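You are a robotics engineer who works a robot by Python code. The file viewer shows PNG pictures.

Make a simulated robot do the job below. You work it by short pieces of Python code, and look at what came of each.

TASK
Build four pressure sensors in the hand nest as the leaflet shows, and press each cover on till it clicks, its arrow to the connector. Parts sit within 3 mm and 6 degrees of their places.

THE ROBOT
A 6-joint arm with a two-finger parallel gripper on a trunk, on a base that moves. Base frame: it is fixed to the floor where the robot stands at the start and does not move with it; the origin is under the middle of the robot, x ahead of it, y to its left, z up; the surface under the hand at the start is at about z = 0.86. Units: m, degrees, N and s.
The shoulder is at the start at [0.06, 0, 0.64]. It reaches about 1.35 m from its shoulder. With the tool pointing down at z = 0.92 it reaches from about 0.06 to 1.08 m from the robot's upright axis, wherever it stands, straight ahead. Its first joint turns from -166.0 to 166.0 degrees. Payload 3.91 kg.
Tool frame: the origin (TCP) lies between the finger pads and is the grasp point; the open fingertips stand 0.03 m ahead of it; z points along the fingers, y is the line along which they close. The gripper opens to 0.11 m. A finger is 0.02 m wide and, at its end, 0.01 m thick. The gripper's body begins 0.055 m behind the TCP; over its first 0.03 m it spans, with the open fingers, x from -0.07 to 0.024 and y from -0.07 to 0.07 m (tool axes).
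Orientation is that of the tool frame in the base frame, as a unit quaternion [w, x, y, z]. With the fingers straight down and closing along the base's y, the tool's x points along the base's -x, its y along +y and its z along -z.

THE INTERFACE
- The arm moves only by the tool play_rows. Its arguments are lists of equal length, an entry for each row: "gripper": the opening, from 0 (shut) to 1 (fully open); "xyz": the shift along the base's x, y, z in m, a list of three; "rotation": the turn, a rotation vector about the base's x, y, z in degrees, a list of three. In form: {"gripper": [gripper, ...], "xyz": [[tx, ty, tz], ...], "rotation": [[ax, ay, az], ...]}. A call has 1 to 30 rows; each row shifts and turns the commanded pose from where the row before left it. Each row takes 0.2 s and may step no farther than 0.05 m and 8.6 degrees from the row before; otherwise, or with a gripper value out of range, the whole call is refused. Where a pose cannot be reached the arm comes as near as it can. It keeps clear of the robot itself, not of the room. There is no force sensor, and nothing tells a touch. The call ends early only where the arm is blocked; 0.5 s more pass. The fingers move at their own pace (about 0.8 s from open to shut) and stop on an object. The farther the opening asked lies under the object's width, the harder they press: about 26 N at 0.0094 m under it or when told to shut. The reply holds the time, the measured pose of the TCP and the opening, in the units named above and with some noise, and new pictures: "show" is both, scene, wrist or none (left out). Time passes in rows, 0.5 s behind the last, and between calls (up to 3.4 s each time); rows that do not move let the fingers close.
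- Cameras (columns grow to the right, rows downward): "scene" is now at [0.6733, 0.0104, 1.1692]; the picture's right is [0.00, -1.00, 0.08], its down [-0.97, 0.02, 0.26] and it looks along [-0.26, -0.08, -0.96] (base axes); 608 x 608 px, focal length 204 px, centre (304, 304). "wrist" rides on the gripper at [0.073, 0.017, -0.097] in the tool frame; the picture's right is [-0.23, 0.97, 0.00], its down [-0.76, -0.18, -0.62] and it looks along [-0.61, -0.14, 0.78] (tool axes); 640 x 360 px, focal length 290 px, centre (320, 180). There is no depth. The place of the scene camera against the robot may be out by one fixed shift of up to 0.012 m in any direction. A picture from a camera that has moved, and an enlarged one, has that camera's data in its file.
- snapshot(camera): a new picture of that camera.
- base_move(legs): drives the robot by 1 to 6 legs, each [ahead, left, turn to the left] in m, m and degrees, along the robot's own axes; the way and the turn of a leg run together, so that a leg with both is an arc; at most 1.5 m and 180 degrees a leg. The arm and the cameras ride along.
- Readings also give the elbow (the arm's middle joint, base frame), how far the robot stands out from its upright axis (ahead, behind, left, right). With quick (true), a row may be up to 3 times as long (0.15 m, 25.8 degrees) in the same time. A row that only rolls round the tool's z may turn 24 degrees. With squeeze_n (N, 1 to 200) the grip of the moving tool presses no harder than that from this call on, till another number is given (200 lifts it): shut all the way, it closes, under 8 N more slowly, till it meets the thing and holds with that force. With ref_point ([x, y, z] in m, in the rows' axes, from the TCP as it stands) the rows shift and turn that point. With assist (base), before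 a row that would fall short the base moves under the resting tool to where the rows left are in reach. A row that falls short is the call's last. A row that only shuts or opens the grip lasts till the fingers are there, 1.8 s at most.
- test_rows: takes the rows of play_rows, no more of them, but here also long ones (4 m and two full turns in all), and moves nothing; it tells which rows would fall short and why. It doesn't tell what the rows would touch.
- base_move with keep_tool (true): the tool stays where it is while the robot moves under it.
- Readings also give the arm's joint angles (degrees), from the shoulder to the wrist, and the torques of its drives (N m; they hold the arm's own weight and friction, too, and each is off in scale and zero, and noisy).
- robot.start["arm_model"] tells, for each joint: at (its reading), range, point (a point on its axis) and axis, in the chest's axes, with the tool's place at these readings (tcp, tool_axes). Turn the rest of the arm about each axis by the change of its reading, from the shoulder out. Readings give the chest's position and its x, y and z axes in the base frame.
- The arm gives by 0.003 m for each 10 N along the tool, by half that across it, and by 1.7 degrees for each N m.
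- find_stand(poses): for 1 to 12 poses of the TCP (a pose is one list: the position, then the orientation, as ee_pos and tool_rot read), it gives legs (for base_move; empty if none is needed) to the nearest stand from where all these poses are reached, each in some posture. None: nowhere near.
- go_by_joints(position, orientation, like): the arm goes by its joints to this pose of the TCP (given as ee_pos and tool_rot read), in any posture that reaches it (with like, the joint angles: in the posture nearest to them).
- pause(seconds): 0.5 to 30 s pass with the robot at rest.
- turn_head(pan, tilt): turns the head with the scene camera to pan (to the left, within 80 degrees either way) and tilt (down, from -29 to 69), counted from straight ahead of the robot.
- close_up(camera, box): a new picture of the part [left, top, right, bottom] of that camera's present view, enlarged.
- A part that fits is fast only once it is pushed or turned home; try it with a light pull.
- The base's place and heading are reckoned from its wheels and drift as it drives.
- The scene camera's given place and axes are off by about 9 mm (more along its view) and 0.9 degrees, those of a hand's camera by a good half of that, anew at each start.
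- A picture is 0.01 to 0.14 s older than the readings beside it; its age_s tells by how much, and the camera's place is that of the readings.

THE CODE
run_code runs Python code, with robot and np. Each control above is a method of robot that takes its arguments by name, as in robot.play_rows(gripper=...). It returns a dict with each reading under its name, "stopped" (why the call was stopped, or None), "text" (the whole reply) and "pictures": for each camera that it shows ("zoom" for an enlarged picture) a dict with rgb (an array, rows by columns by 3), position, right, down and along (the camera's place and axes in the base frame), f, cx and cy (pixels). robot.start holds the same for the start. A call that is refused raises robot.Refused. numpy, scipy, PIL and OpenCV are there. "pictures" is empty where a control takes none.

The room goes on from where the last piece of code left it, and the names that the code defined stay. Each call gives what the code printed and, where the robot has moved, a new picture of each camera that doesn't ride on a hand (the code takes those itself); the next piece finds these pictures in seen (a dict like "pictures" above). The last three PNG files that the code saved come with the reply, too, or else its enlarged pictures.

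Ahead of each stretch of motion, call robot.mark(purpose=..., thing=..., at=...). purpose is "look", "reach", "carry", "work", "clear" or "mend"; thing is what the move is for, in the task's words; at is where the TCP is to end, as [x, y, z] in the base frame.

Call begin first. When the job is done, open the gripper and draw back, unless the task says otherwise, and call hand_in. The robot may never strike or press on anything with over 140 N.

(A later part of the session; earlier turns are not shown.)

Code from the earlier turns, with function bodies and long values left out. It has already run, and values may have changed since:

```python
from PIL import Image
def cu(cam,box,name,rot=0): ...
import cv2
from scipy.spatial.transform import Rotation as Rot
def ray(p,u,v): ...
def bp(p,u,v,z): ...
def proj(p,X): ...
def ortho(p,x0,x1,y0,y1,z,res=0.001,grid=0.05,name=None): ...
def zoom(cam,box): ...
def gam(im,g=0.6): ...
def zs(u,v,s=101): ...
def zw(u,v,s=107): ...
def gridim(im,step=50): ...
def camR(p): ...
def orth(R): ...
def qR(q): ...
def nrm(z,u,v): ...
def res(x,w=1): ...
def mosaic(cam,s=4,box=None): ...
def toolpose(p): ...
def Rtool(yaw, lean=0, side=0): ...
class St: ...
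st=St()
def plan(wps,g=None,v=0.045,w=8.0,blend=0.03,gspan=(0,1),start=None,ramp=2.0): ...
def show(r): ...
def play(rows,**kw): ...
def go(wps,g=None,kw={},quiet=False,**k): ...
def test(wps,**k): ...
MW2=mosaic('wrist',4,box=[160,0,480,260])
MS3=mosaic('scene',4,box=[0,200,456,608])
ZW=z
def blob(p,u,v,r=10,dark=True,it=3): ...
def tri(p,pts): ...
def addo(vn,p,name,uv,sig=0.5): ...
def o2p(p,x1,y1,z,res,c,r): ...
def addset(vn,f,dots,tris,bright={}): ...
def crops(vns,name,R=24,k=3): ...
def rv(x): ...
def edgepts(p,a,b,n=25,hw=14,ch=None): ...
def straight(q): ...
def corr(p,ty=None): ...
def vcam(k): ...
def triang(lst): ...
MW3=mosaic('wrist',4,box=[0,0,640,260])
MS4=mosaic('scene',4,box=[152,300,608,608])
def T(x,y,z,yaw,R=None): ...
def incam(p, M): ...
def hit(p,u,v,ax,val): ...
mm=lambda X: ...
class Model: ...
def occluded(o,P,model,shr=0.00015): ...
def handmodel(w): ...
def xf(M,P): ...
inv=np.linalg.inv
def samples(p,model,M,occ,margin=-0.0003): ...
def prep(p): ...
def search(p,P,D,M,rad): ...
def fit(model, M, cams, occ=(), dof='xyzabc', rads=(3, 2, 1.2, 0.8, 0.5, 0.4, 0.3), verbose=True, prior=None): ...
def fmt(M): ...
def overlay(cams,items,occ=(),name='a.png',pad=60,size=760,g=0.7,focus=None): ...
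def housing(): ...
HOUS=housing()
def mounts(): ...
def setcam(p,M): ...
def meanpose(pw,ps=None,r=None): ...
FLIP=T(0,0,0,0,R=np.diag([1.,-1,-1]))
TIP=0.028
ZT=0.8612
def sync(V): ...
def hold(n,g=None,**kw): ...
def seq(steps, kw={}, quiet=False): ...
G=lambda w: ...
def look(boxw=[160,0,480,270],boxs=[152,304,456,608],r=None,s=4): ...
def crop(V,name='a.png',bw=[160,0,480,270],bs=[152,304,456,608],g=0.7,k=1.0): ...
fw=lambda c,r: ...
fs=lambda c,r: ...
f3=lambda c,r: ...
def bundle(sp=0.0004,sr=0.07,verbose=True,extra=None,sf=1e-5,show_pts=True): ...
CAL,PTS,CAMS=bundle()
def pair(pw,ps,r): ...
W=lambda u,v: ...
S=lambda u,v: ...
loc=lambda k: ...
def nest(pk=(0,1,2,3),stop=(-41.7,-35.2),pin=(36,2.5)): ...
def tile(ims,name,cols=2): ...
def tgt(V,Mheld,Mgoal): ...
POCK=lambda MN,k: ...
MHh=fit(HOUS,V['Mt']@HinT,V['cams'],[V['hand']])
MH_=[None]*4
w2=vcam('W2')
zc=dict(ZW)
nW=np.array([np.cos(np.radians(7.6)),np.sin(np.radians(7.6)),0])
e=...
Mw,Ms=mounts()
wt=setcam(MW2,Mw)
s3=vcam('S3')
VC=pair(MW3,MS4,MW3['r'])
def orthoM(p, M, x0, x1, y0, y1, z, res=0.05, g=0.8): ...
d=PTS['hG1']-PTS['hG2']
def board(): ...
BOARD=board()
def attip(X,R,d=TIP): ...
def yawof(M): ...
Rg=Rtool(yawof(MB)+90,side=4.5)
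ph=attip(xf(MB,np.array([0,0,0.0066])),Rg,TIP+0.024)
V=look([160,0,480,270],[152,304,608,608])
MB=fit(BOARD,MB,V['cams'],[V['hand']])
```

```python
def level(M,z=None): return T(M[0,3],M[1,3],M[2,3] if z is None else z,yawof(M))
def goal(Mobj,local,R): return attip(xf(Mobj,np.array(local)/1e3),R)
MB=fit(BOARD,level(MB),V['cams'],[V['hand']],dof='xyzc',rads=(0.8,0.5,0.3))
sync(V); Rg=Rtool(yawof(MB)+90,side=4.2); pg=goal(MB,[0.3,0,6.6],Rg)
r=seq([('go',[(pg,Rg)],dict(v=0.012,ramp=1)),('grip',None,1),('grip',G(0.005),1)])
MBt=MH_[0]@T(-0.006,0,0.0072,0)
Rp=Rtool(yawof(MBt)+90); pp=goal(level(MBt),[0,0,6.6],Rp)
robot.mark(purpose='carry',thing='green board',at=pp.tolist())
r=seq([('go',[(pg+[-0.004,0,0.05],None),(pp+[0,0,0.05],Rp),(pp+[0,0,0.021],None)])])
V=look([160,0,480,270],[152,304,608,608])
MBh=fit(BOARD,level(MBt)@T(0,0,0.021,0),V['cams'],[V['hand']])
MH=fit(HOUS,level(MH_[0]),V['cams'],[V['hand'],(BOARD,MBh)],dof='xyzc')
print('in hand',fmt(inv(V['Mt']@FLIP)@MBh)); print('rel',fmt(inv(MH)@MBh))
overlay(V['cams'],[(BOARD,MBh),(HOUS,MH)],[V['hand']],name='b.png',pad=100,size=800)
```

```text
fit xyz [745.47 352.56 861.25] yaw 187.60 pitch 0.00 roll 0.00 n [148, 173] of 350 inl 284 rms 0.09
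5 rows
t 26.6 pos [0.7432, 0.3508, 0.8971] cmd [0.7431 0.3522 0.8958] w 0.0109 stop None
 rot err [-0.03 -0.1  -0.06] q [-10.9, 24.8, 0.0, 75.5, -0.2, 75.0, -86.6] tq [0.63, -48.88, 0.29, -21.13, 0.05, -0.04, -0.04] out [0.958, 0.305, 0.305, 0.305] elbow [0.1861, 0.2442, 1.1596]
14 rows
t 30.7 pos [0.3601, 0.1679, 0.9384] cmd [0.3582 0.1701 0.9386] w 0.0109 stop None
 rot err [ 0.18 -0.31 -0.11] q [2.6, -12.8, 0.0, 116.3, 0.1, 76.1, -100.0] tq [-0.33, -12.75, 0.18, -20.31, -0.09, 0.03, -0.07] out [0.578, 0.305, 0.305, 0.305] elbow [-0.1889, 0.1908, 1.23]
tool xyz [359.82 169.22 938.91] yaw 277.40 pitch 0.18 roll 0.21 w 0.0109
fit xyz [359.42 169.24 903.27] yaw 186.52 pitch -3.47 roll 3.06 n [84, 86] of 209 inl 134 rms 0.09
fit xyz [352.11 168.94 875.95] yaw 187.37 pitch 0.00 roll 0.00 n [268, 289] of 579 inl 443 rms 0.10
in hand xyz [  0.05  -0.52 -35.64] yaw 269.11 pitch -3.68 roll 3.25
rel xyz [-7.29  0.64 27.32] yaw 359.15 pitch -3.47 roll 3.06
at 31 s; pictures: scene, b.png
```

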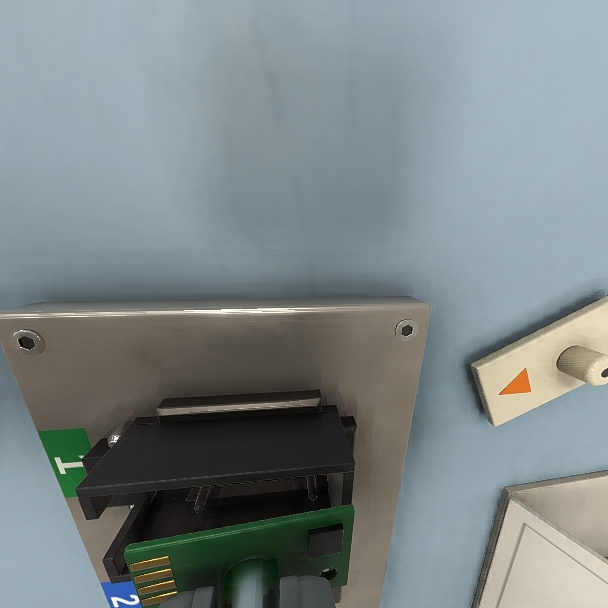

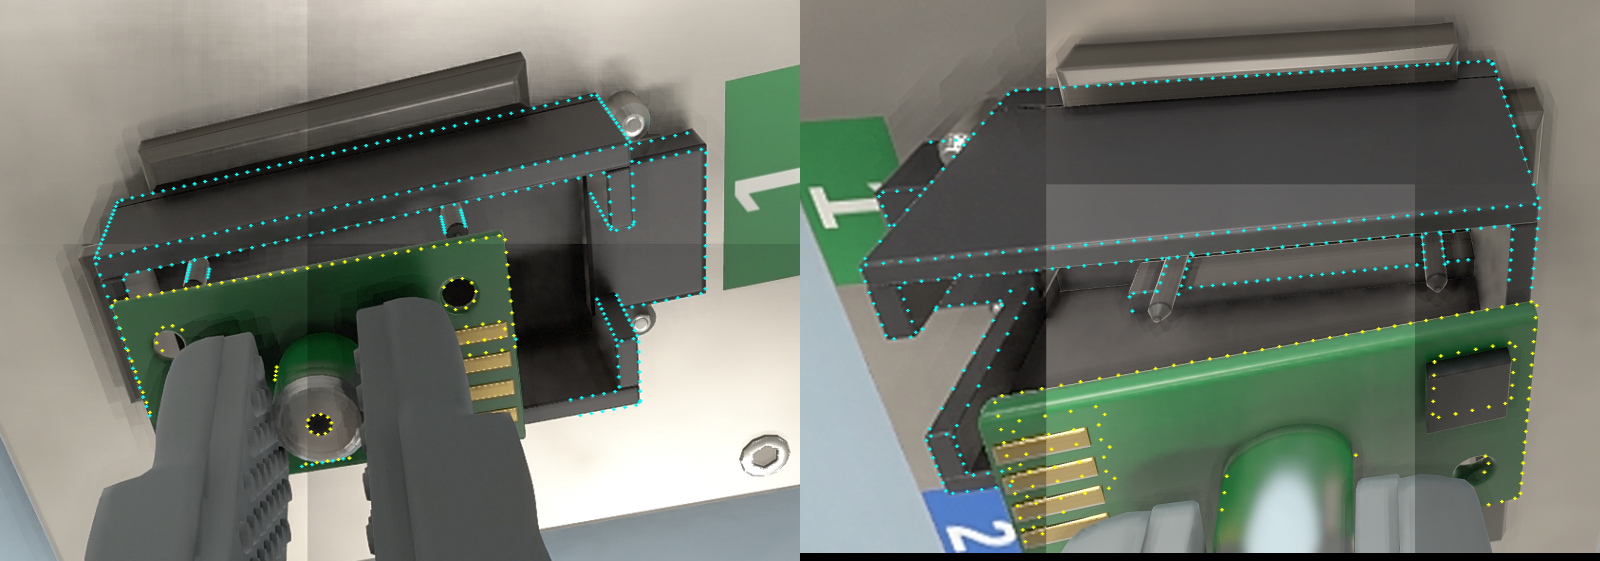

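```python
def board():
    m=Model(); m.box(-24,24,-14,14,0,1.6,'tb')
    for x in(18,-18): m.circle(x,7.5,1.6,2.05,10)
    m.cyl(0,0,6,1.6,12.6); m.cyl(0,0,4.9,1.6,13.6,sil=False); m.circle(0,0,13.85,1.45,10)
    m.box(-21.6,-13.6,-11.1,-3.1,1.6,2.8,'t')
    for y in(2,-2,-6,-10): m.poly([(15.8,y-1.1),(23,y-1.1),(23,y+1.1),(15.8,y+1.1)],1.75)
    return m
BOARD=board()
def rotT(a=0,b=0,c=0,t=(0,0,0)): return T(*(np.array(t)/1e3),0,R=rv(np.radians([a,b,c])))
def multifit(model,M,cams,occ,n=12,st_=1.0,sr=2.0,dof='xyzabc',rads=(1.5,1,0.6,0.4,0.3),seed=0):
    rg=np.random.default_rng(seed); out=[]; mk=np.array([k in dof for k in 'xyzabc'])
    for i in range(n):
        d=rg.normal(size=6)*[st_,st_,st_,sr,sr,sr]*(i>0)*mk
        F=fit(model,M@rotT(*d[3:],t=d[:3]),cams,occ,dof=dof,rads=rads,verbose=False); out.append((fit.score,F))
    out.sort(key=lambda o:-o[0])
    for s_,F in out[:3]: print('  %.2f'%s_,fmt(F))
    return out[0][1]
M0=MBh@rotT(a=-3)
for cs in (V['cams'][:1],V['cams'][1:],V['cams']): MBh=multifit(BOARD,M0,cs,[V['hand']]); print()
for cs in (V['cams'][:1],V['cams'][1:]): fit(HOUS,MH,cs,[V['hand'],(BOARD,MBh)],rads=(1,0.6,0.4,0.3))
overlay(V['cams'],[(BOARD,MBh),(HOUS,MH)],[V['hand']],name='b.png',pad=60,size=800,focus=[0])
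VE=V
```

```text
0.87 xyz [359.28 169.6  903.99] yaw 187.34 pitch -3.30 roll 0.10
  0.87 xyz [359.28 169.6  903.99] yaw 187.35 pitch -3.29 roll 0.08
  0.86 xyz [359.28 169.61 903.99] yaw 187.34 pitch -3.27 roll 0.07

  0.74 xyz [357.87 165.83 902.79] yaw 185.90 pitch -3.87 roll 1.71
  0.71 xyz [359.14 169.07 903.95] yaw 187.53 pitch -3.03 roll -0.16
  0.71 xyz [359.14 169.08 903.95] yaw 187.54 pitch -3.03 roll -0.18

  0.75 xyz [359.28 169.56 904.15] yaw 187.25 pitch -3.17 roll -0.30
  0.74 xyz [359.28 169.56 904.15] yaw 187.25 pitch -3.17 roll -0.29
  0.74 xyz [359.28 169.56 904.15] yaw 187.24 pitch -3.17 roll -0.30

fit xyz [352.1  168.89 875.91] yaw 187.44 pitch -0.43 roll 0.05 n [275] of 286 inl 230 rms 0.10
fit xyz [352.1  169.21 876.14] yaw 187.89 pitch 0.32 roll 0.12 n [291] of 298 inl 234 rms 0.09
at 31 s; pictures: b.png
```

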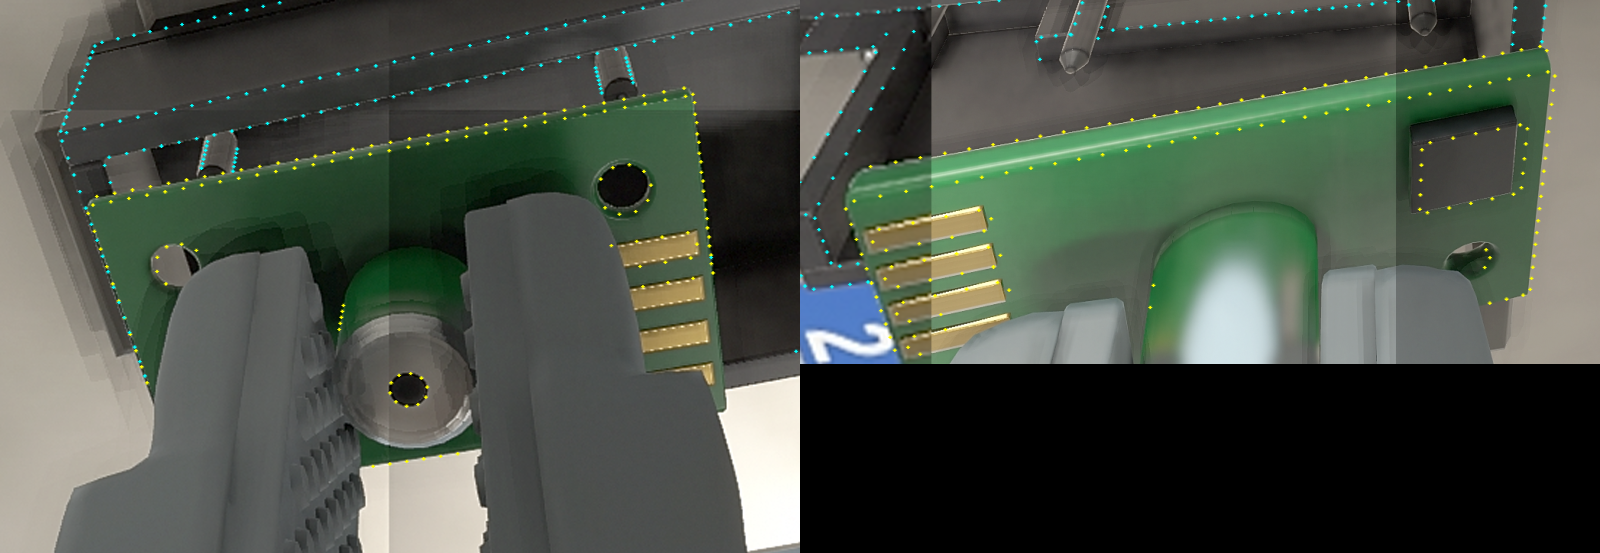

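```python
MBh=fit(BOARD,MBh,V['cams'][:1],[V['hand']],rads=(0.6,0.4,0.3)); MH=fit(HOUS,MH,V['cams'][:1],[V['hand'],(BOARD,MBh)],dof='xyzc',rads=(0.6,0.4,0.3))
print('rel',fmt(inv(MH)@MBh)); BinT=inv(V['Mt'])@MBh
sync(V); p,R=tgt(V,MBh,MH@T(-0.0057,0,0.0225,0))
r=seq([('go',[(p,R)],dict(v=0.008,w=2,ramp=1))])
V=look([160,0,480,270],None)
MBh=fit(BOARD,V['Mt']@BinT,V['cams'],[V['hand']],rads=(1,0.6,0.4,0.3)); MH=fit(HOUS,MH,V['cams'],[V['hand'],(BOARD,MBh)],dof='xyzc')
print('rel',fmt(inv(MH)@MBh))
overlay(V['cams'],[(BOARD,MBh),(HOUS,MH)],[V['hand']],name='b.png',pad=60,size=1000)
```

```text
fit xyz [359.28 169.6  903.99] yaw 187.36 pitch -3.30 roll 0.10 n [124] of 127 inl 109 rms 0.06
fit xyz [352.18 168.88 876.03] yaw 187.30 pitch 0.00 roll 0.00 n [277] of 286 inl 230 rms 0.10
rel xyz [-7.13  0.19 27.96] yaw 0.05 pitch -3.30 roll 0.10
3 rows
t 31.6 pos [0.3555, 0.1699, 0.933] cmd [0.3564 0.1689 0.9334] w 0.0109 stop None
 rot err [-0.19  0.07  0.02] q [3.0, -14.2, 0.0, 118.1, 0.8, 72.6, -100.6] tq [-0.72, -10.23, 0.0, -20.54, 0.02, -0.01, -0.12] out [0.571, 0.305, 0.305, 0.305] elbow [-0.2021, 0.1981, 1.2252]
tool xyz [355.22 170.08 933.24] yaw 277.36 pitch 0.13 roll 3.41 w 0.0109
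fit xyz [356.68 170.48 898.91] yaw 187.22 pitch 0.42 roll 0.10 n [123] of 127 inl 118 rms 0.07
fit xyz [351.49 170.05 876.82] yaw 187.42 pitch 0.00 roll 0.00 n [289] of 290 inl 246 rms 0.11
rel xyz [-5.2   0.25 22.09] yaw 359.80 pitch 0.42 roll 0.10
at 32 s; pictures: scene, b.png
```

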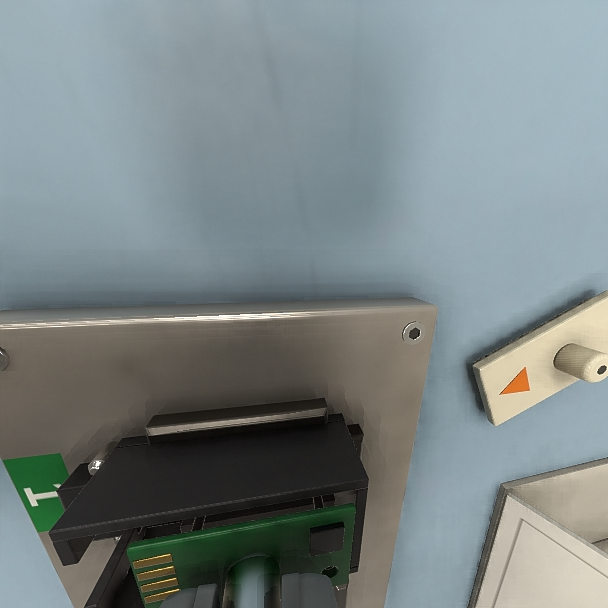

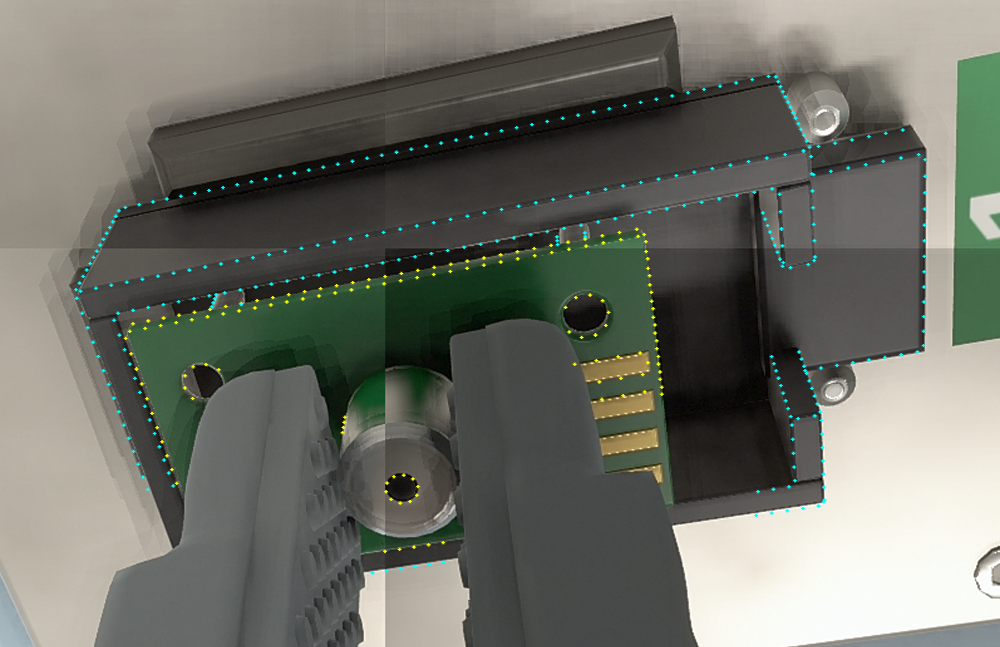

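```python
BinT=inv(V['Mt'])@MBh
sync(V); Mg=MH@T(-0.0059,0,0.0066,0); p=V['Mt'][:3,3]+Mg[:3,3]-MBh[:3,3]
r=seq([('go',[(p,None)],dict(v=0.005,w=2,ramp=1))])
V=look([160,0,480,270],None)
MBh=fit(BOARD,V['Mt']@BinT,V['cams'],[V['hand'],(HOUS,MH)],rads=(1,0.6,0.4,0.3)); MH=fit(HOUS,MH,V['cams'],[V['hand'],(BOARD,MBh)],dof='xyzc')
print('rel',fmt(inv(MH)@MBh),'| in hand',fmt(inv(V['Mt']@FLIP)@MBh))
overlay(V['cams'],[(BOARD,MBh),(HOUS,MH)],[V['hand']],name='b.png',pad=60,size=1100)
```

```text
5 rows
t 32.9 pos [0.3565, 0.1677, 0.9183] cmd [0.3559 0.1704 0.9177] w 0.0109 stop None
 rot err [-0.03 -0.01  0.02] q [3.0, -13.8, 0.0, 119.4, 0.8, 71.0, -100.6] tq [-0.69, -11.35, -0.08, -20.51, 0.06, 0.07, 0.01] out [0.572, 0.305, 0.305, 0.305] elbow [-0.1967, 0.1934, 1.2242]
tool xyz [356.64 168.47 918.33] yaw 277.39 pitch 0.22 roll 3.36 w 0.0109
fit xyz [358.15 169.14 883.35] yaw 187.19 pitch 0.53 roll 0.53 n [31] of 33 inl 30 rms 0.07
fit xyz [351.93 168.46 876.26] yaw 187.45 pitch 0.00 roll 0.00 n [268] of 282 inl 235 rms 0.09
rel xyz [-6.25  0.14  7.09] yaw 359.74 pitch 0.53 roll 0.53 | in hand xyz [ -0.33  -0.47 -35.02] yaw 269.81 pitch -2.83 roll 0.76
at 33 s; pictures: scene, b.png
```

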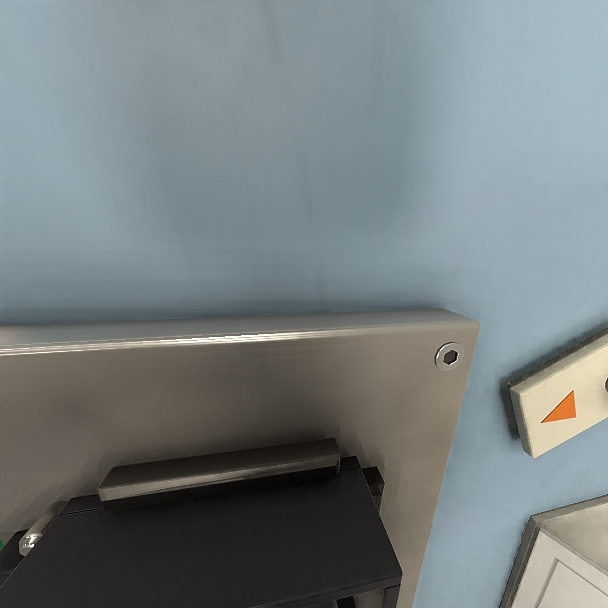

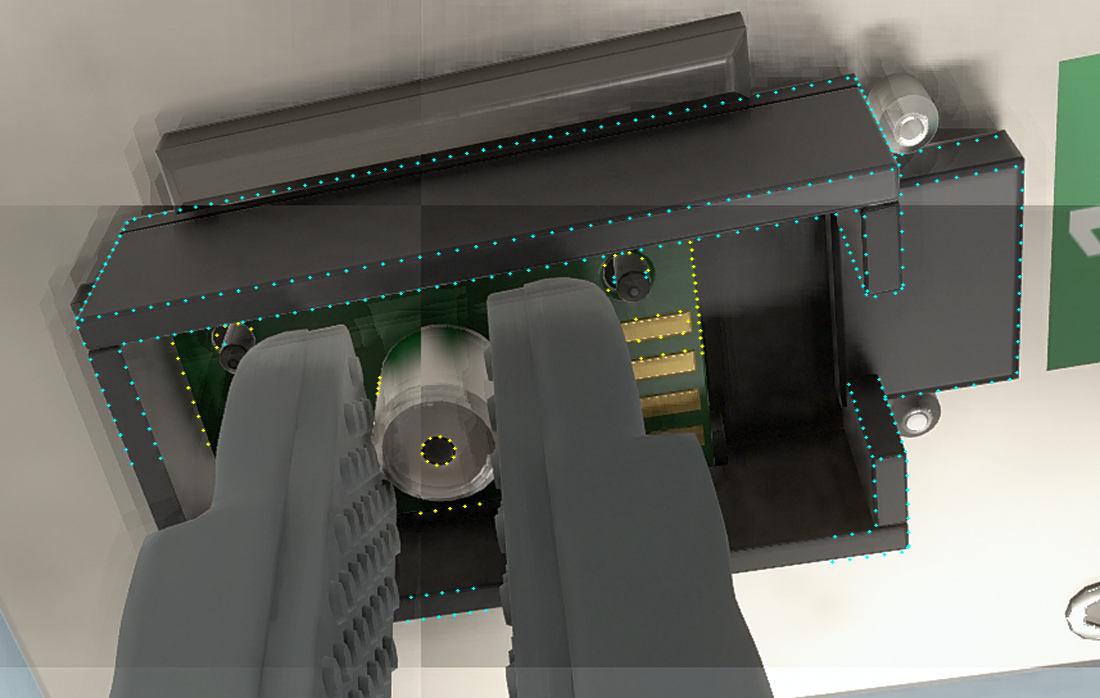

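```python
MH_[0]=MH.copy(); VB=V
cs=[vcam(k) for k in('W1','S1','S3')]
for c in cs: prep(c)
MC=T(0.600,0.250,0.8606,166)
tile([orthoM(p,MC,-22,22,-20,20,z,res=0.1) for z in (14,0) for p in cs],'a.png',cols=3)
MR=T(0.628,0.197,0.8606,180)
tile([orthoM(p,MR,-22,22,-20,20,z,res=0.1) for z in (12,0) for p in cs],'b.png',cols=3)
MK=T(*PTS['dA'][:2],0.8606,215)
tile([orthoM(p,MK,-35,50,-25,25,z,res=0.16) for z in (8.5,18.5) for p in cs],'c.png',cols=3)
```

```text
at 33 s; pictures: a.png, b.png, c.png
```

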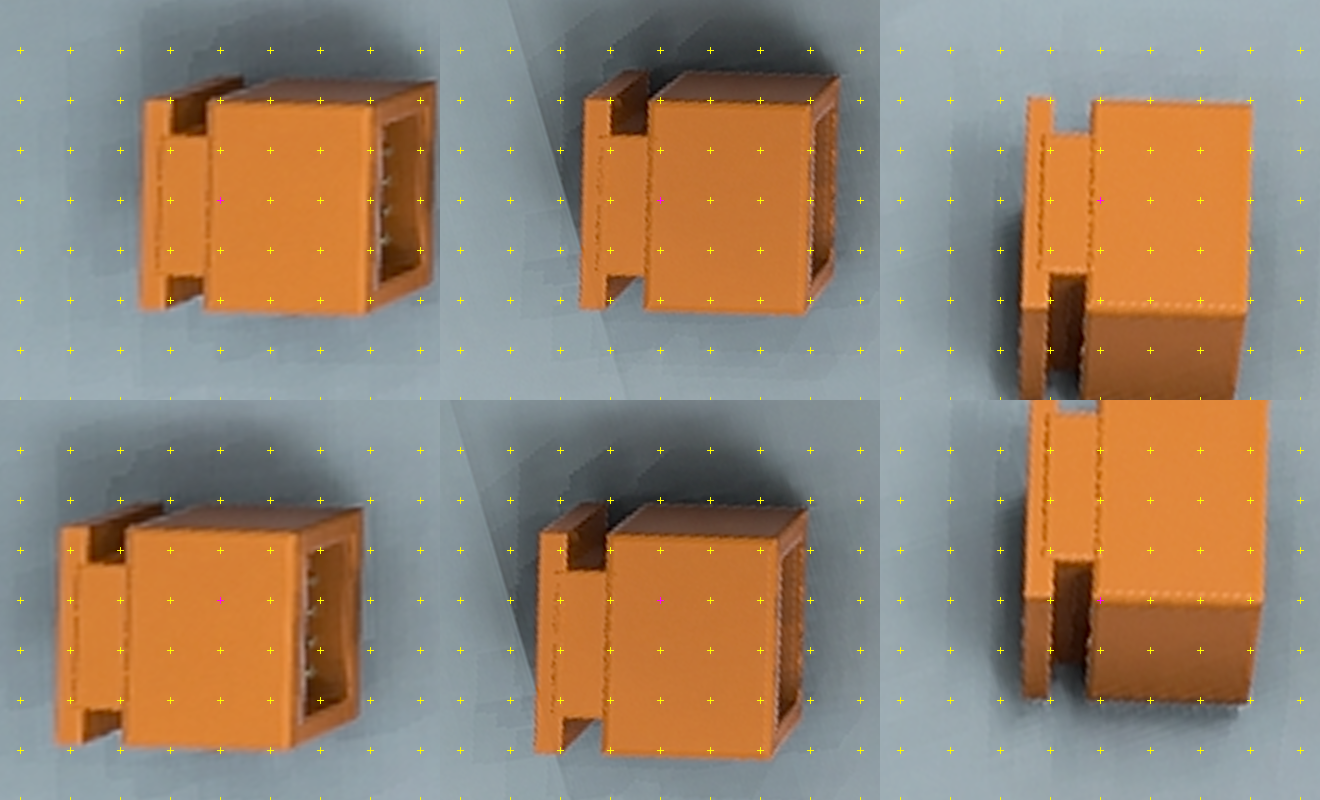

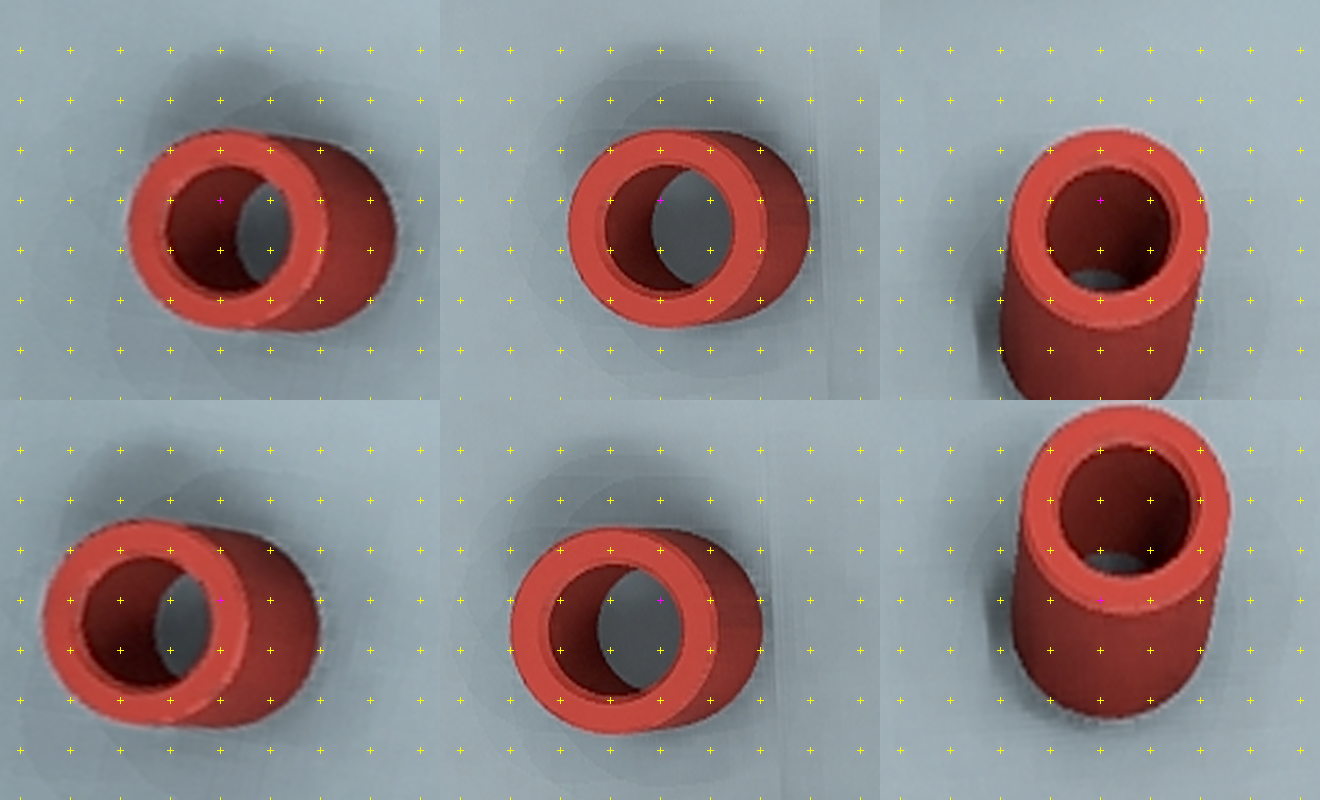

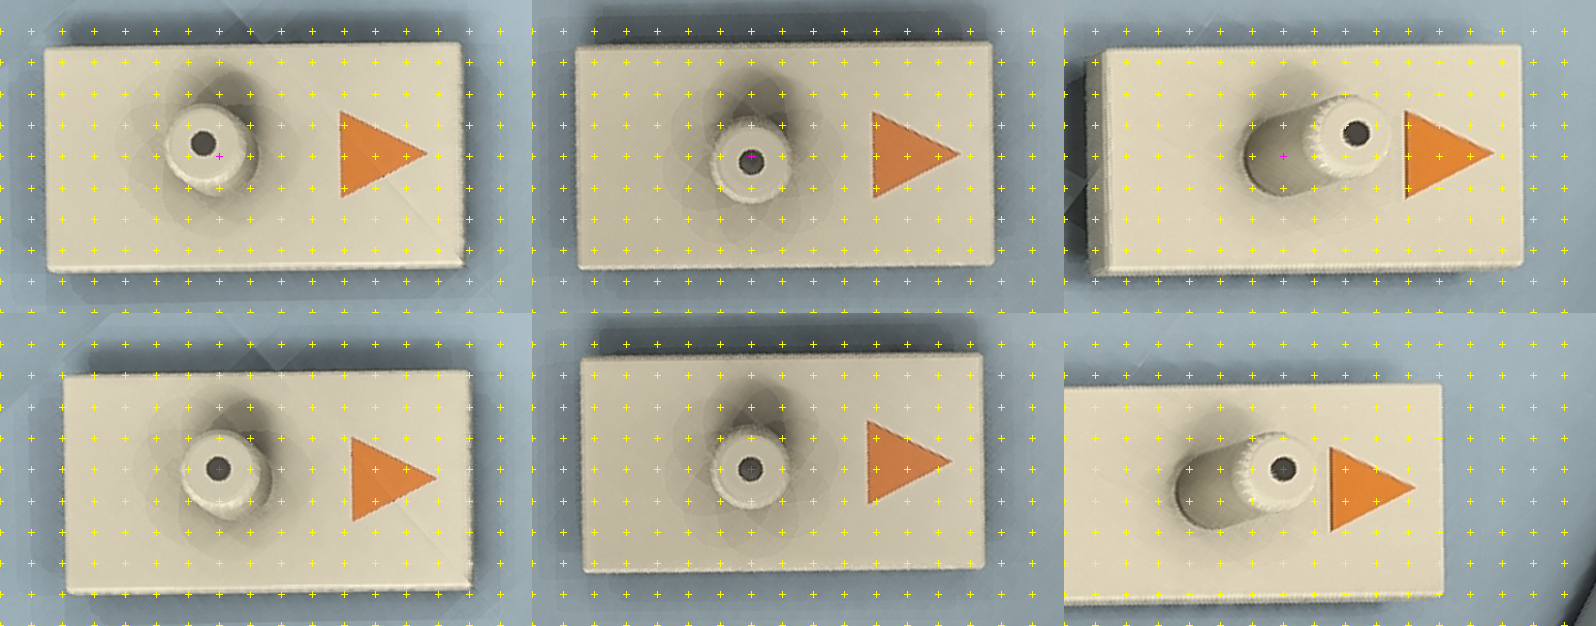

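```python
def connector():
    m=Model(); w,n=10.6,7.1
    m.box(1.9,18.1,-w,w,0,14); m.box(-4.4,-1.9,-w,w,0,14); m.box(-2.5,2.5,-n,n,0,14)
    out=[(18.1,w),(1.9,w),(1.9,n),(-1.9,n),(-1.9,w),(-4.4,w),(-4.4,-w),(-1.9,-w),(-1.9,-n),(1.9,-n),(1.9,-w),(18.1,-w)]
    m.poly(out,14,step=0.8,m=0.5); m.poly(out,0,step=1.2,m=0.5)
    for x,y in out:
        if abs(y)==w: m.line([x,y,0],[x,y,14])
    return m
def ring():
    m=Model(); m.cyl(0,0,10,0,12); m.circle(0,0,11.9,9.95,40); m.circle(0,0,0.1,9.95,40); return m
def cover():
    m=Model(); m.box(-33.4,33.4,-17.9,17.9,0,3,'tbv'); m.cyl(-5.8,0,6.3,3,12); m.cyl(-5.8,0,5.3,3,13,sil=False); m.circle(-5.8,0,13.2,2,12)
    m.poly([(13.7,7),(27.7,0),(13.7,-7)],3.2,step=1); return m
CONN=connector(); RING=ring(); COVER=cover()
ZT=0.8607
MC=fit(CONN,T(0.600,0.250,ZT,166)@T(-0.0032,-0.0006,0,-1.3),cs,dof='xyzc',rads=(1,0.6,0.4))
Rg=Rtool(yawof(MC)); pg=goal(MC,[13.5,0,4],Rg)
robot.mark(purpose='clear',thing='green board',at=[0.356,0.169,0.95])
sync(V)
r=seq([('grip',G(0.0175),1),('go',[(st.p+[0,0,0.022],None)],dict(ramp=1,v=0.015))],quiet=True)
robot.mark(purpose='reach',thing='connector',at=pg.tolist())
r=seq([('go',[(st.p+[0.01,0.01,0.02],None),(pg+[-0.02,0.01,0.05],Rg),(pg+[0,0,0.022],None)],dict(g=G(0.036)))])
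V=look([160,0,480,270],[152,304,456,608])
MC=fit(CONN,MC,V['cams'],[V['hand']],dof='xyzc')
overlay(V['cams'],[(CONN,MC)],[V['hand']],name='b.png',pad=80)
```

```text
fit xyz [603.22 249.76 860.86] yaw 164.37 pitch 0.00 roll 0.00 n [205, 209, 214] of 629 inl 410 rms 0.09
18 rows
t 38.7 pos [0.5887, 0.2537, 0.9148] cmd [0.5902 0.2534 0.9149] w 0.0358 stop None
 rot err [-0.23  0.03 -0.  ] q [-5.4, 9.9, 0.0, 94.7, -0.2, 75.4, 21.0] tq [-1.07, -35.96, 0.4, -20.67, -0.17, -0.04, -0.11] out [0.872, 0.305, 0.305, 0.305] elbow [0.0458, 0.2029, 1.2151]
tool xyz [589.33 254.18 914.48] yaw 164.36 pitch 0.01 roll 0.13 w 0.0358
fit xyz [603.15 250.63 861.01] yaw 164.39 pitch 0.00 roll 0.00 n [191, 188] of 404 inl 294 rms 0.08
at 39 s; pictures: scene, b.png
```

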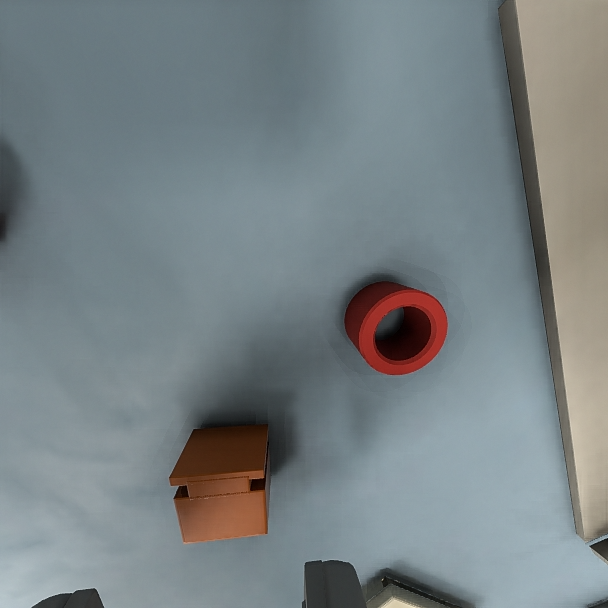

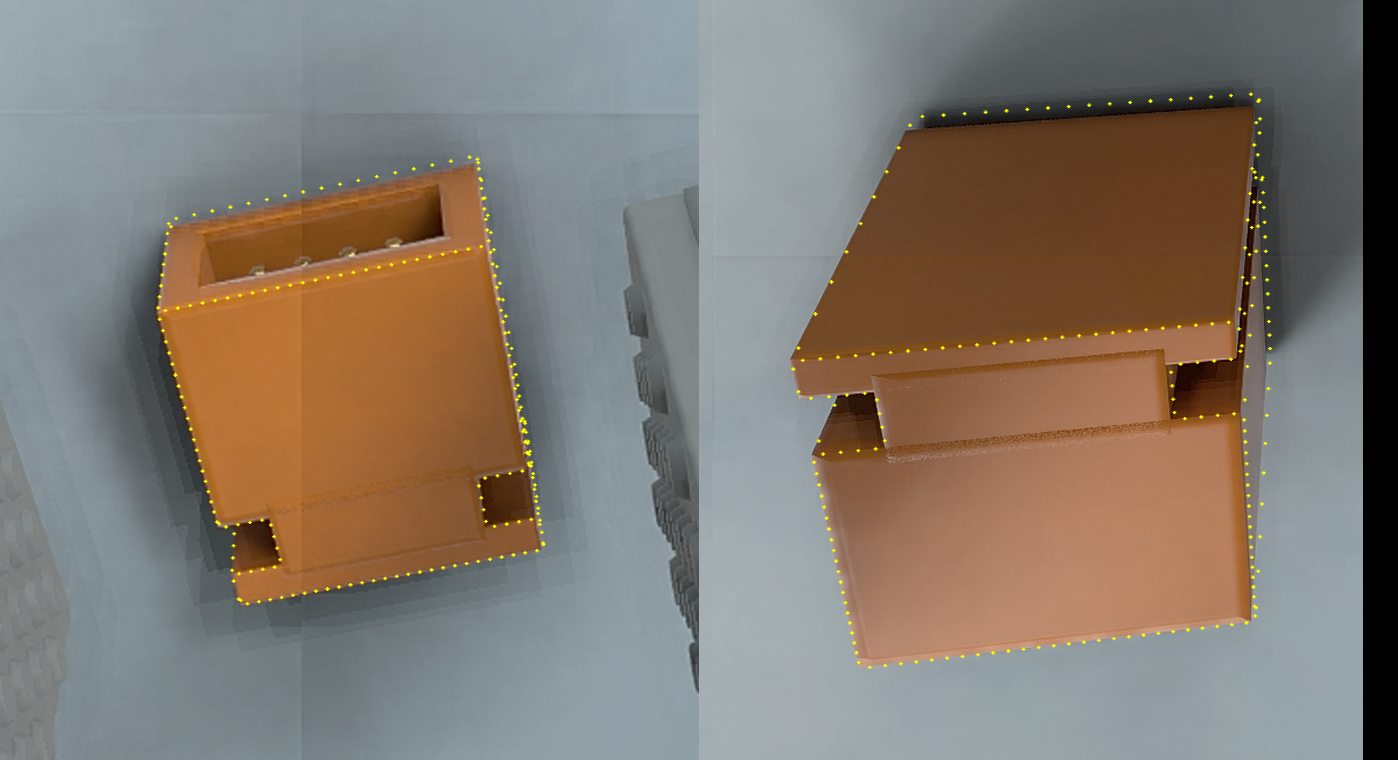

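```python
def connector():
    m=Model(); w,n=10.5,7.0
    m.box(1.9,18.0,-w,w,1.3,14); m.box(-4.4,-1.9,-w,w,1.3,14); m.box(-2.5,2.5,-n,n,1.3,14)
    out=[(18.0,w),(1.9,w),(1.9,n),(-1.9,n),(-1.9,w),(-4.4,w),(-4.4,-w),(-1.9,-w),(-1.9,-n),(1.9,-n),(1.9,-w),(18.0,-w)]
    m.poly(out,14,step=0.8,m=0.5); m.poly(out,1.4,step=1.2,m=0.5)
    for x,y in out:
        if abs(y)==w: m.line([x,y,1.3],[x,y,14])
    m.poly([(18,-8,3.6),(18,8,3.6),(18,8,11.2),(18,-8,11.2)],step=50) if False else None
    return m
CONN=connector()
MC=fit(CONN,MC,V['cams'],[V['hand']],dof='xyzc',rads=(0.6,0.4,0.3)); fit(CONN,MC,V['cams'][:1],[V['hand']],dof='xyzc',rads=(0.6,0.4,0.3))
sync(V); Rg=Rtool(yawof(MC)); pg=goal(MC,[13.5,0,4],Rg); CinT=inv(T(*pg,0,R=Rg))@MC
r=seq([('go',[(pg,Rg)],dict(v=0.012,ramp=1)),('grip',None,1),('grip',G(0.011),1)])
MCt=level(MH_[0])@T(0.032,0,0.007,0); Mp=MCt@inv(CinT); pp,Rp=Mp[:3,3],Mp[:3,:3]
robot.mark(purpose='carry',thing='connector',at=pp.tolist())
r=seq([('go',[(pg+[0,0,0.055],None),(pp+[0,0,0.04],Rp),(pp+[0,0,0.018],None)])])
V=look([160,0,480,270],[152,304,456,608])
MCh=fit(CONN,V['Mt']@CinT,V['cams'],[V['hand']],rads=(1.5,1,0.6,0.4,0.3))
MH=fit(HOUS,level(MH_[0]),V['cams'],[V['hand'],(CONN,MCh),(BOARD,MH_[0]@T(-0.006,0,0.0071,0))],dof='xyzc')
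print('in hand',fmt(inv(V['Mt']@FLIP)@MCh)); print('rel',fmt(inv(MH)@MCh))
overlay(V['cams'],[(CONN,MCh),(HOUS,MH),(BOARD,MH@T(-0.006,0,0.0071,0))],[V['hand']],name='b.png',pad=60,size=800)
```

```text
fit xyz [603.11 250.63 861.01] yaw 164.37 pitch 0.00 roll 0.00 n [197, 182] of 390 inl 363 rms 0.10
fit xyz [603.01 250.54 861.13] yaw 164.43 pitch 0.00 roll 0.00 n [197] of 197 inl 182 rms 0.05
5 rows
t 40.2 pos [0.5905, 0.255, 0.8931] cmd [0.5901 0.2543 0.893 ] w 0.0203 stop None
 rot err [-0.32  0.16  0.  ] q [-5.4, 10.4, 0.0, 96.3, -0.2, 73.3, 21.1] tq [-0.7, -35.32, 0.5, -20.59, -0.03, -0.04, -0.05] out [0.873, 0.305, 0.305, 0.305] elbow [0.0522, 0.201, 1.2135]
11 rows
t 43.0 pos [0.3054, 0.1616, 0.9338] cmd [0.3068 0.1626 0.9333] w 0.0203 stop None
 rot err [-0.23 -0.01  0.  ] q [3.9, -17.9, 0.0, 121.0, -0.2, 76.9, -11.2] tq [-0.56, -7.02, 0.13, -21.21, -0.12, -0.05, -0.01] out [0.588, 0.305, 0.305, 0.305] elbow [-0.237, 0.198, 1.2194]
tool xyz [305.89 161.86 933.47] yaw 187.39 pitch 0.10 roll 0.08 w 0.0203
fit xyz [321.79 164.12 901.65] yaw 187.06 pitch 9.60 roll -0.38 n [83, 45] of 138 inl 113 rms 0.10
fit xyz [352.1  169.02 876.27] yaw 187.62 pitch 0.00 roll 0.00 n [67, 288] of 357 inl 306 rms 0.09
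in hand xyz [-16.    -0.24 -31.85] yaw 359.66 pitch 9.49 roll -0.46
rel xyz [30.69  0.84 25.38] yaw 359.44 pitch 9.60 roll -0.38
at 43 s; pictures: scene, b.png
```

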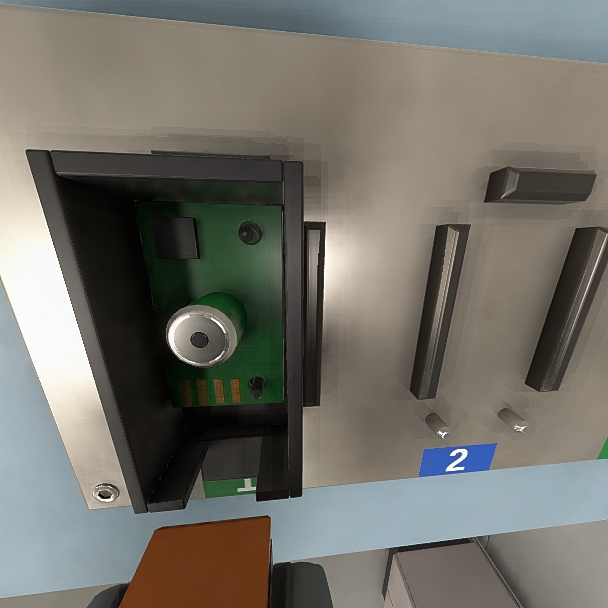

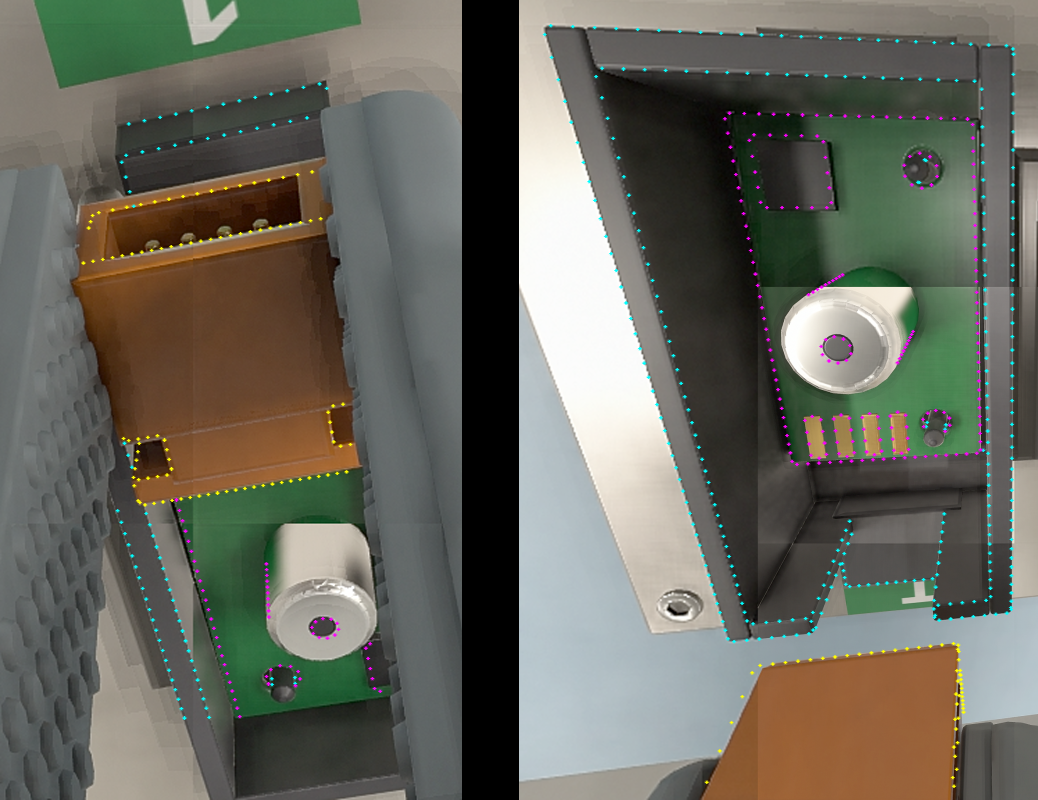

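```python
def connector():
    m=Model(); w,n=10.5,7.0
    m.box(1.9,18.0,-w,w,1.3,14); m.box(-4.4,-1.9,-w,w,1.3,14); m.box(-2.5,2.5,-n,n,1.3,14)
    out=[(18.0,w),(1.9,w),(1.9,n),(-1.9,n),(-1.9,w),(-4.4,w),(-4.4,-w),(-1.9,-w),(-1.9,-n),(1.9,-n),(1.9,-w),(18.0,-w)]
    m.poly(out,14,step=0.8,m=0.5); m.poly(out,1.4,step=1.2,m=0.5)
    for x,y in out:
        if abs(y)==w: m.line([x,y,1.3],[x,y,14])
    m.poly([(18,-8,3.9),(18,8,3.9),(18,8,11.3),(18,-8,11.3)],step=1.2)
    return m
CONN=connector()
M0=V['Mt']@CinT
M1=fit(CONN,M0,V['cams'],[V['hand']],dof='xyzc',rads=(0.6,0.4,0.3)); 
MCh=fit(CONN,M1,V['cams'],[V['hand']],rads=(0.4,0.3,0.3)); Mw_=fit(CONN,M1,V['cams'][:1],[V['hand']],rads=(0.4,0.3,0.3))
print('expected',fmt(M0)); print('rel',fmt(inv(MH)@MCh),'| wrist only',fmt(inv(MH)@Mw_))
occ=[V['hand'],(CONN,MCh)]
for c in V['cams']: fit(HOUS,MH,[c],occ+[(BOARD,MH@T(-0.006,0,0.0071,0))],dof='xyzc',rads=(0.8,0.5,0.3)); print(' board',fmt(inv(MH)@fit(BOARD,MH@T(-0.006,0,0.0071,0),[c],occ+[(HOUS,MH)],dof='xyzc',rads=(0.8,0.5,0.3))))
overlay(V['cams'],[(CONN,MCh),(HOUS,MH)],[V['hand']],name='b.png',pad=80,size=800,focus=[0])
```

```text
fit xyz [319.67 163.73 901.33] yaw 187.87 pitch 0.10 roll 0.08 n [123, 45] of 169 inl 126 rms 0.10
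fit xyz [319.82 163.89 901.45] yaw 187.94 pitch 0.68 roll -1.01 n [126, 44] of 172 inl 165 rms 0.08
fit xyz [318.33 163.95 903.17] yaw 187.98 pitch -0.62 roll -1.05 n [122] of 122 inl 122 rms 0.06
expected xyz [319.34 163.56 901.5 ] yaw 187.39 pitch 0.10 roll 0.08
rel xyz [32.67  0.8  25.18] yaw 0.31 pitch 0.68 roll -1.01 | wrist only xyz [34.14  0.55 26.9 ] yaw 0.36 pitch -0.62 roll -1.05
fit xyz [351.52 169.12 877.49] yaw 187.69 pitch 0.00 roll 0.00 n [70] of 70 inl 50 rms 0.10
fit xyz [352.18 169.53 889.62] yaw 187.73 pitch 0.00 roll 0.00 n [51] of 52 inl 43 rms 0.09
 board xyz [-0.15 -0.49 13.35] yaw 0.10 pitch 0.00 roll 0.00
fit xyz [352.1  169.05 876.25] yaw 187.66 pitch 0.00 roll 0.00 n [288] of 291 inl 267 rms 0.09
fit xyz [358.18 169.69 883.26] yaw 186.91 pitch 0.00 roll 0.00 n [188] of 204 inl 170 rms 0.08
 board xyz [-6.11  0.14  6.99] yaw 359.29 pitch 0.00 roll 0.00
at 43 s; pictures: b.png
```

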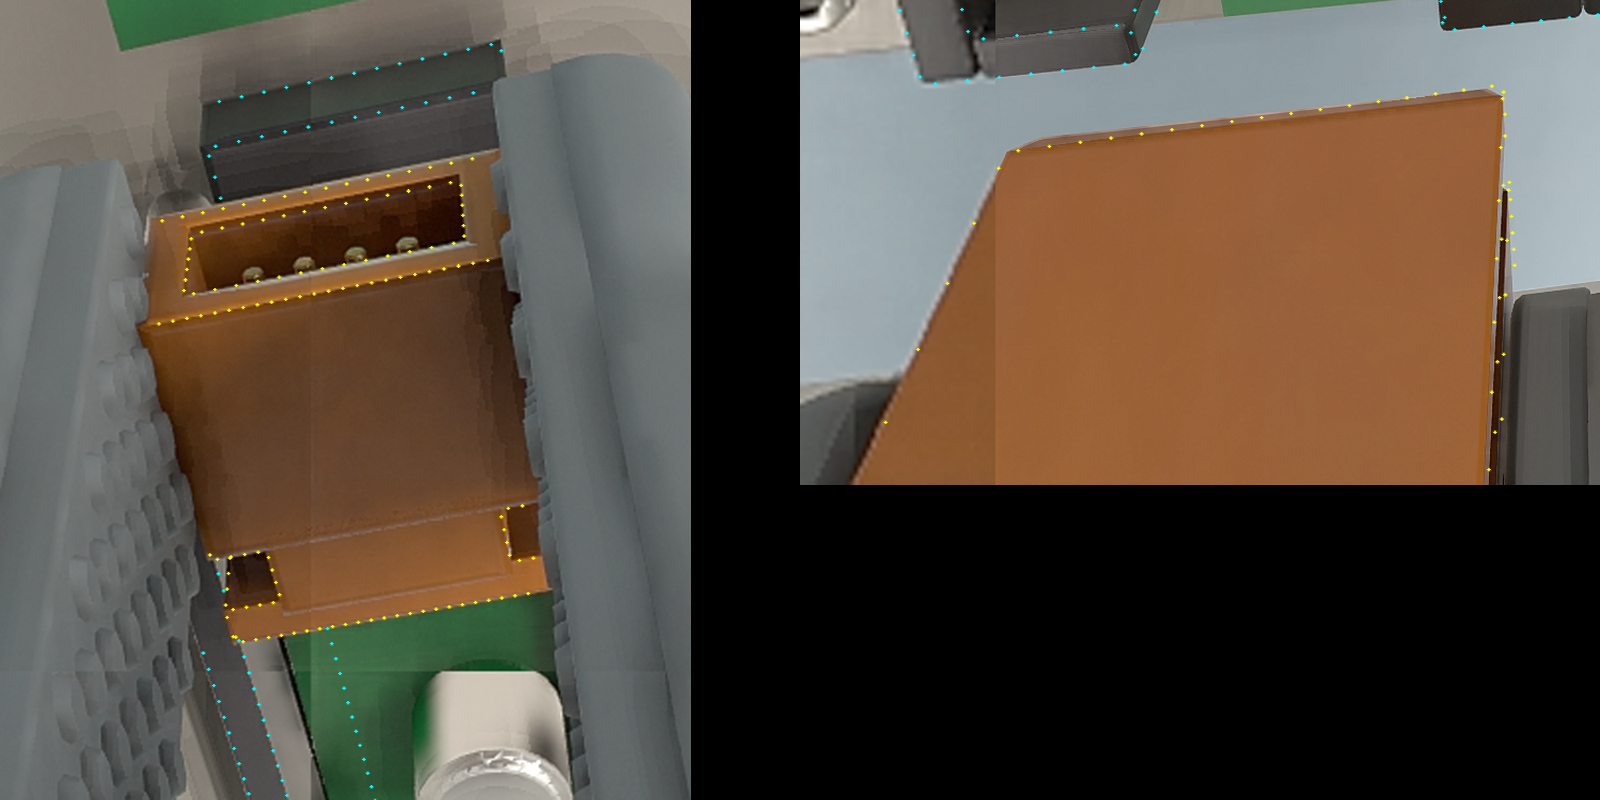

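```python
def fit(model,M,cams,occ=(),dof='xyzabc',rads=(3,2,1.2,0.8,0.5,0.4,0.3),verbose=True,sig=None):
    idx=['xyzabc'.index(k) for k in dof]; M0=M.copy(); M=M.copy()
    sig=(5,3) if sig is None else sig
    pw=np.array([(0.0004/(sig[0]/1e3))**2]*3+[(0.0004/np.radians(sig[1]))**2]*3)[idx]
    for rad in rads:
      for _ in range(2):
        J=[];E=[];Wt=[];cn=[]
        for p in cams:
            P,D=samples(p,model,M,occ)
            if len(P)==0: cn.append(0); continue
            q,n,wt,sc=search(p,P,D,M,rad/1e3); uv=proj(p,xf(M,P)); e=((q-uv)*n).sum(1)/sc
            j=[]
            for k in range(6):
                dx=np.zeros(6);dx[k]=1e-5; Md=M@T(*dx[:3],0,R=rv(dx[3:])); j.append(((proj(p,xf(Md,P))-uv)*n).sum(1)/sc/1e-5)
            J.append(np.array(j).T);E.append(e);Wt.append(wt*p.get('wt',1));cn.append(int((wt>0.2).sum()))
        J=np.concatenate(J)[:,idx];E=np.concatenate(E);Wt=np.concatenate(Wt); x=np.zeros(len(idx)); c=max(rad*0.35,0.12)/1e3
        Dm=inv(M)@M0; x0=np.r_[Dm[:3,3],Rot.from_matrix(Dm[:3,:3]).as_rotvec()][idx]; pr=pw*max(1,(rad/0.4)**2)
        for _ in range(8):
            w=Wt/(1+((E-J@x)/c)**2); H=J.T@(J*w[:,None])+np.diag(pr); x=np.linalg.solve(H,J.T@(w*E)+pr*x0)
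        dx=np.zeros(6);dx[idx]=x; M=M@T(*dx[:3],0,R=rv(dx[3:]))
    r=E-J@x; inl=(np.abs(r)<0.0002)&(Wt>0.2)
    fit.score=inl.sum()/max(1,len(r))
    if verbose: print('fit',fmt(M),'n',cn,'of',len(r),'inl',inl.sum(),'rms %.2f'%(np.sqrt((r[inl]**2).mean())*1e3))
    return M
MCh=fit(CONN,M1,V['cams'],[V['hand']],rads=(0.4,0.3,0.3),sig=(1,1.0)); print('rel',fmt(inv(MH)@MCh))
CinT=inv(V['Mt'])@MCh
sync(V); p,R=tgt(V,MCh,MH@T(0.032,0,0.007,0))
r=seq([('go',[(p+[0,0,0.0152],R)],dict(v=0.005,w=2,ramp=1)),('grip',None,1),('go',[(p+[0,0,-0.0008],R)],dict(v=0.004,ramp=1))])
V=look([160,0,480,270],[152,152,456,608])
MCh=fit(CONN,V['Mt']@CinT,V['cams'],[V['hand'],(HOUS,MH)],rads=(0.8,0.5,0.4,0.3),sig=(1,1))
MH=fit(HOUS,MH,V['cams'],[V['hand'],(CONN,MCh),(BOARD,MH@T(-0.006,0,0.0071,0))],dof='xyzc')
print('in hand',fmt(inv(V['Mt']@FLIP)@MCh)); print('rel',fmt(inv(MH)@MCh))
overlay(V['cams'],[(CONN,MCh),(HOUS,MH),(BOARD,MH@T(-0.006,0,0.0071,0))],[V['hand']],name='b.png',pad=60,size=800)
```

```text
fit xyz [319.74 163.79 901.36] yaw 187.89 pitch 0.32 roll -0.30 n [123, 43] of 169 inl 137 rms 0.10
rel xyz [32.76  0.89 25.09] yaw 0.26 pitch 0.32 roll -0.30
9 rows
t 45.0 pos [0.3083, 0.162, 0.9157] cmd [0.3067 0.1631 0.9147] w 0.0203 stop None
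 rot err [-0.32  0.37  0.21] q [3.4, -17.3, 0.0, 122.4, -0.7, 75.2, -10.6] tq [-0.08, -7.88, 0.1, -20.73, -0.14, 0.05, -0.03] out [0.59, 0.305, 0.305, 0.305] elbow [-0.2285, 0.1994, 1.2184]
tool xyz [307.86 162.77 914.35] yaw 187.34 pitch -0.47 roll 0.54 w 0.0203
fit xyz [321.58 164.43 882.08] yaw 187.77 pitch 0.08 roll 0.25 n [112, 37] of 150 inl 127 rms 0.07
fit xyz [352.49 169.45 877.62] yaw 187.82 pitch 0.00 roll 0.00 n [23, 57] of 100 inl 69 rms 0.07
in hand xyz [-14.08  -0.2  -32.16] yaw 0.43 pitch 0.56 roll -0.28
rel xyz [31.31  0.77  4.46] yaw 359.95 pitch 0.08 roll 0.25
at 45 s; pictures: scene, b.png
```

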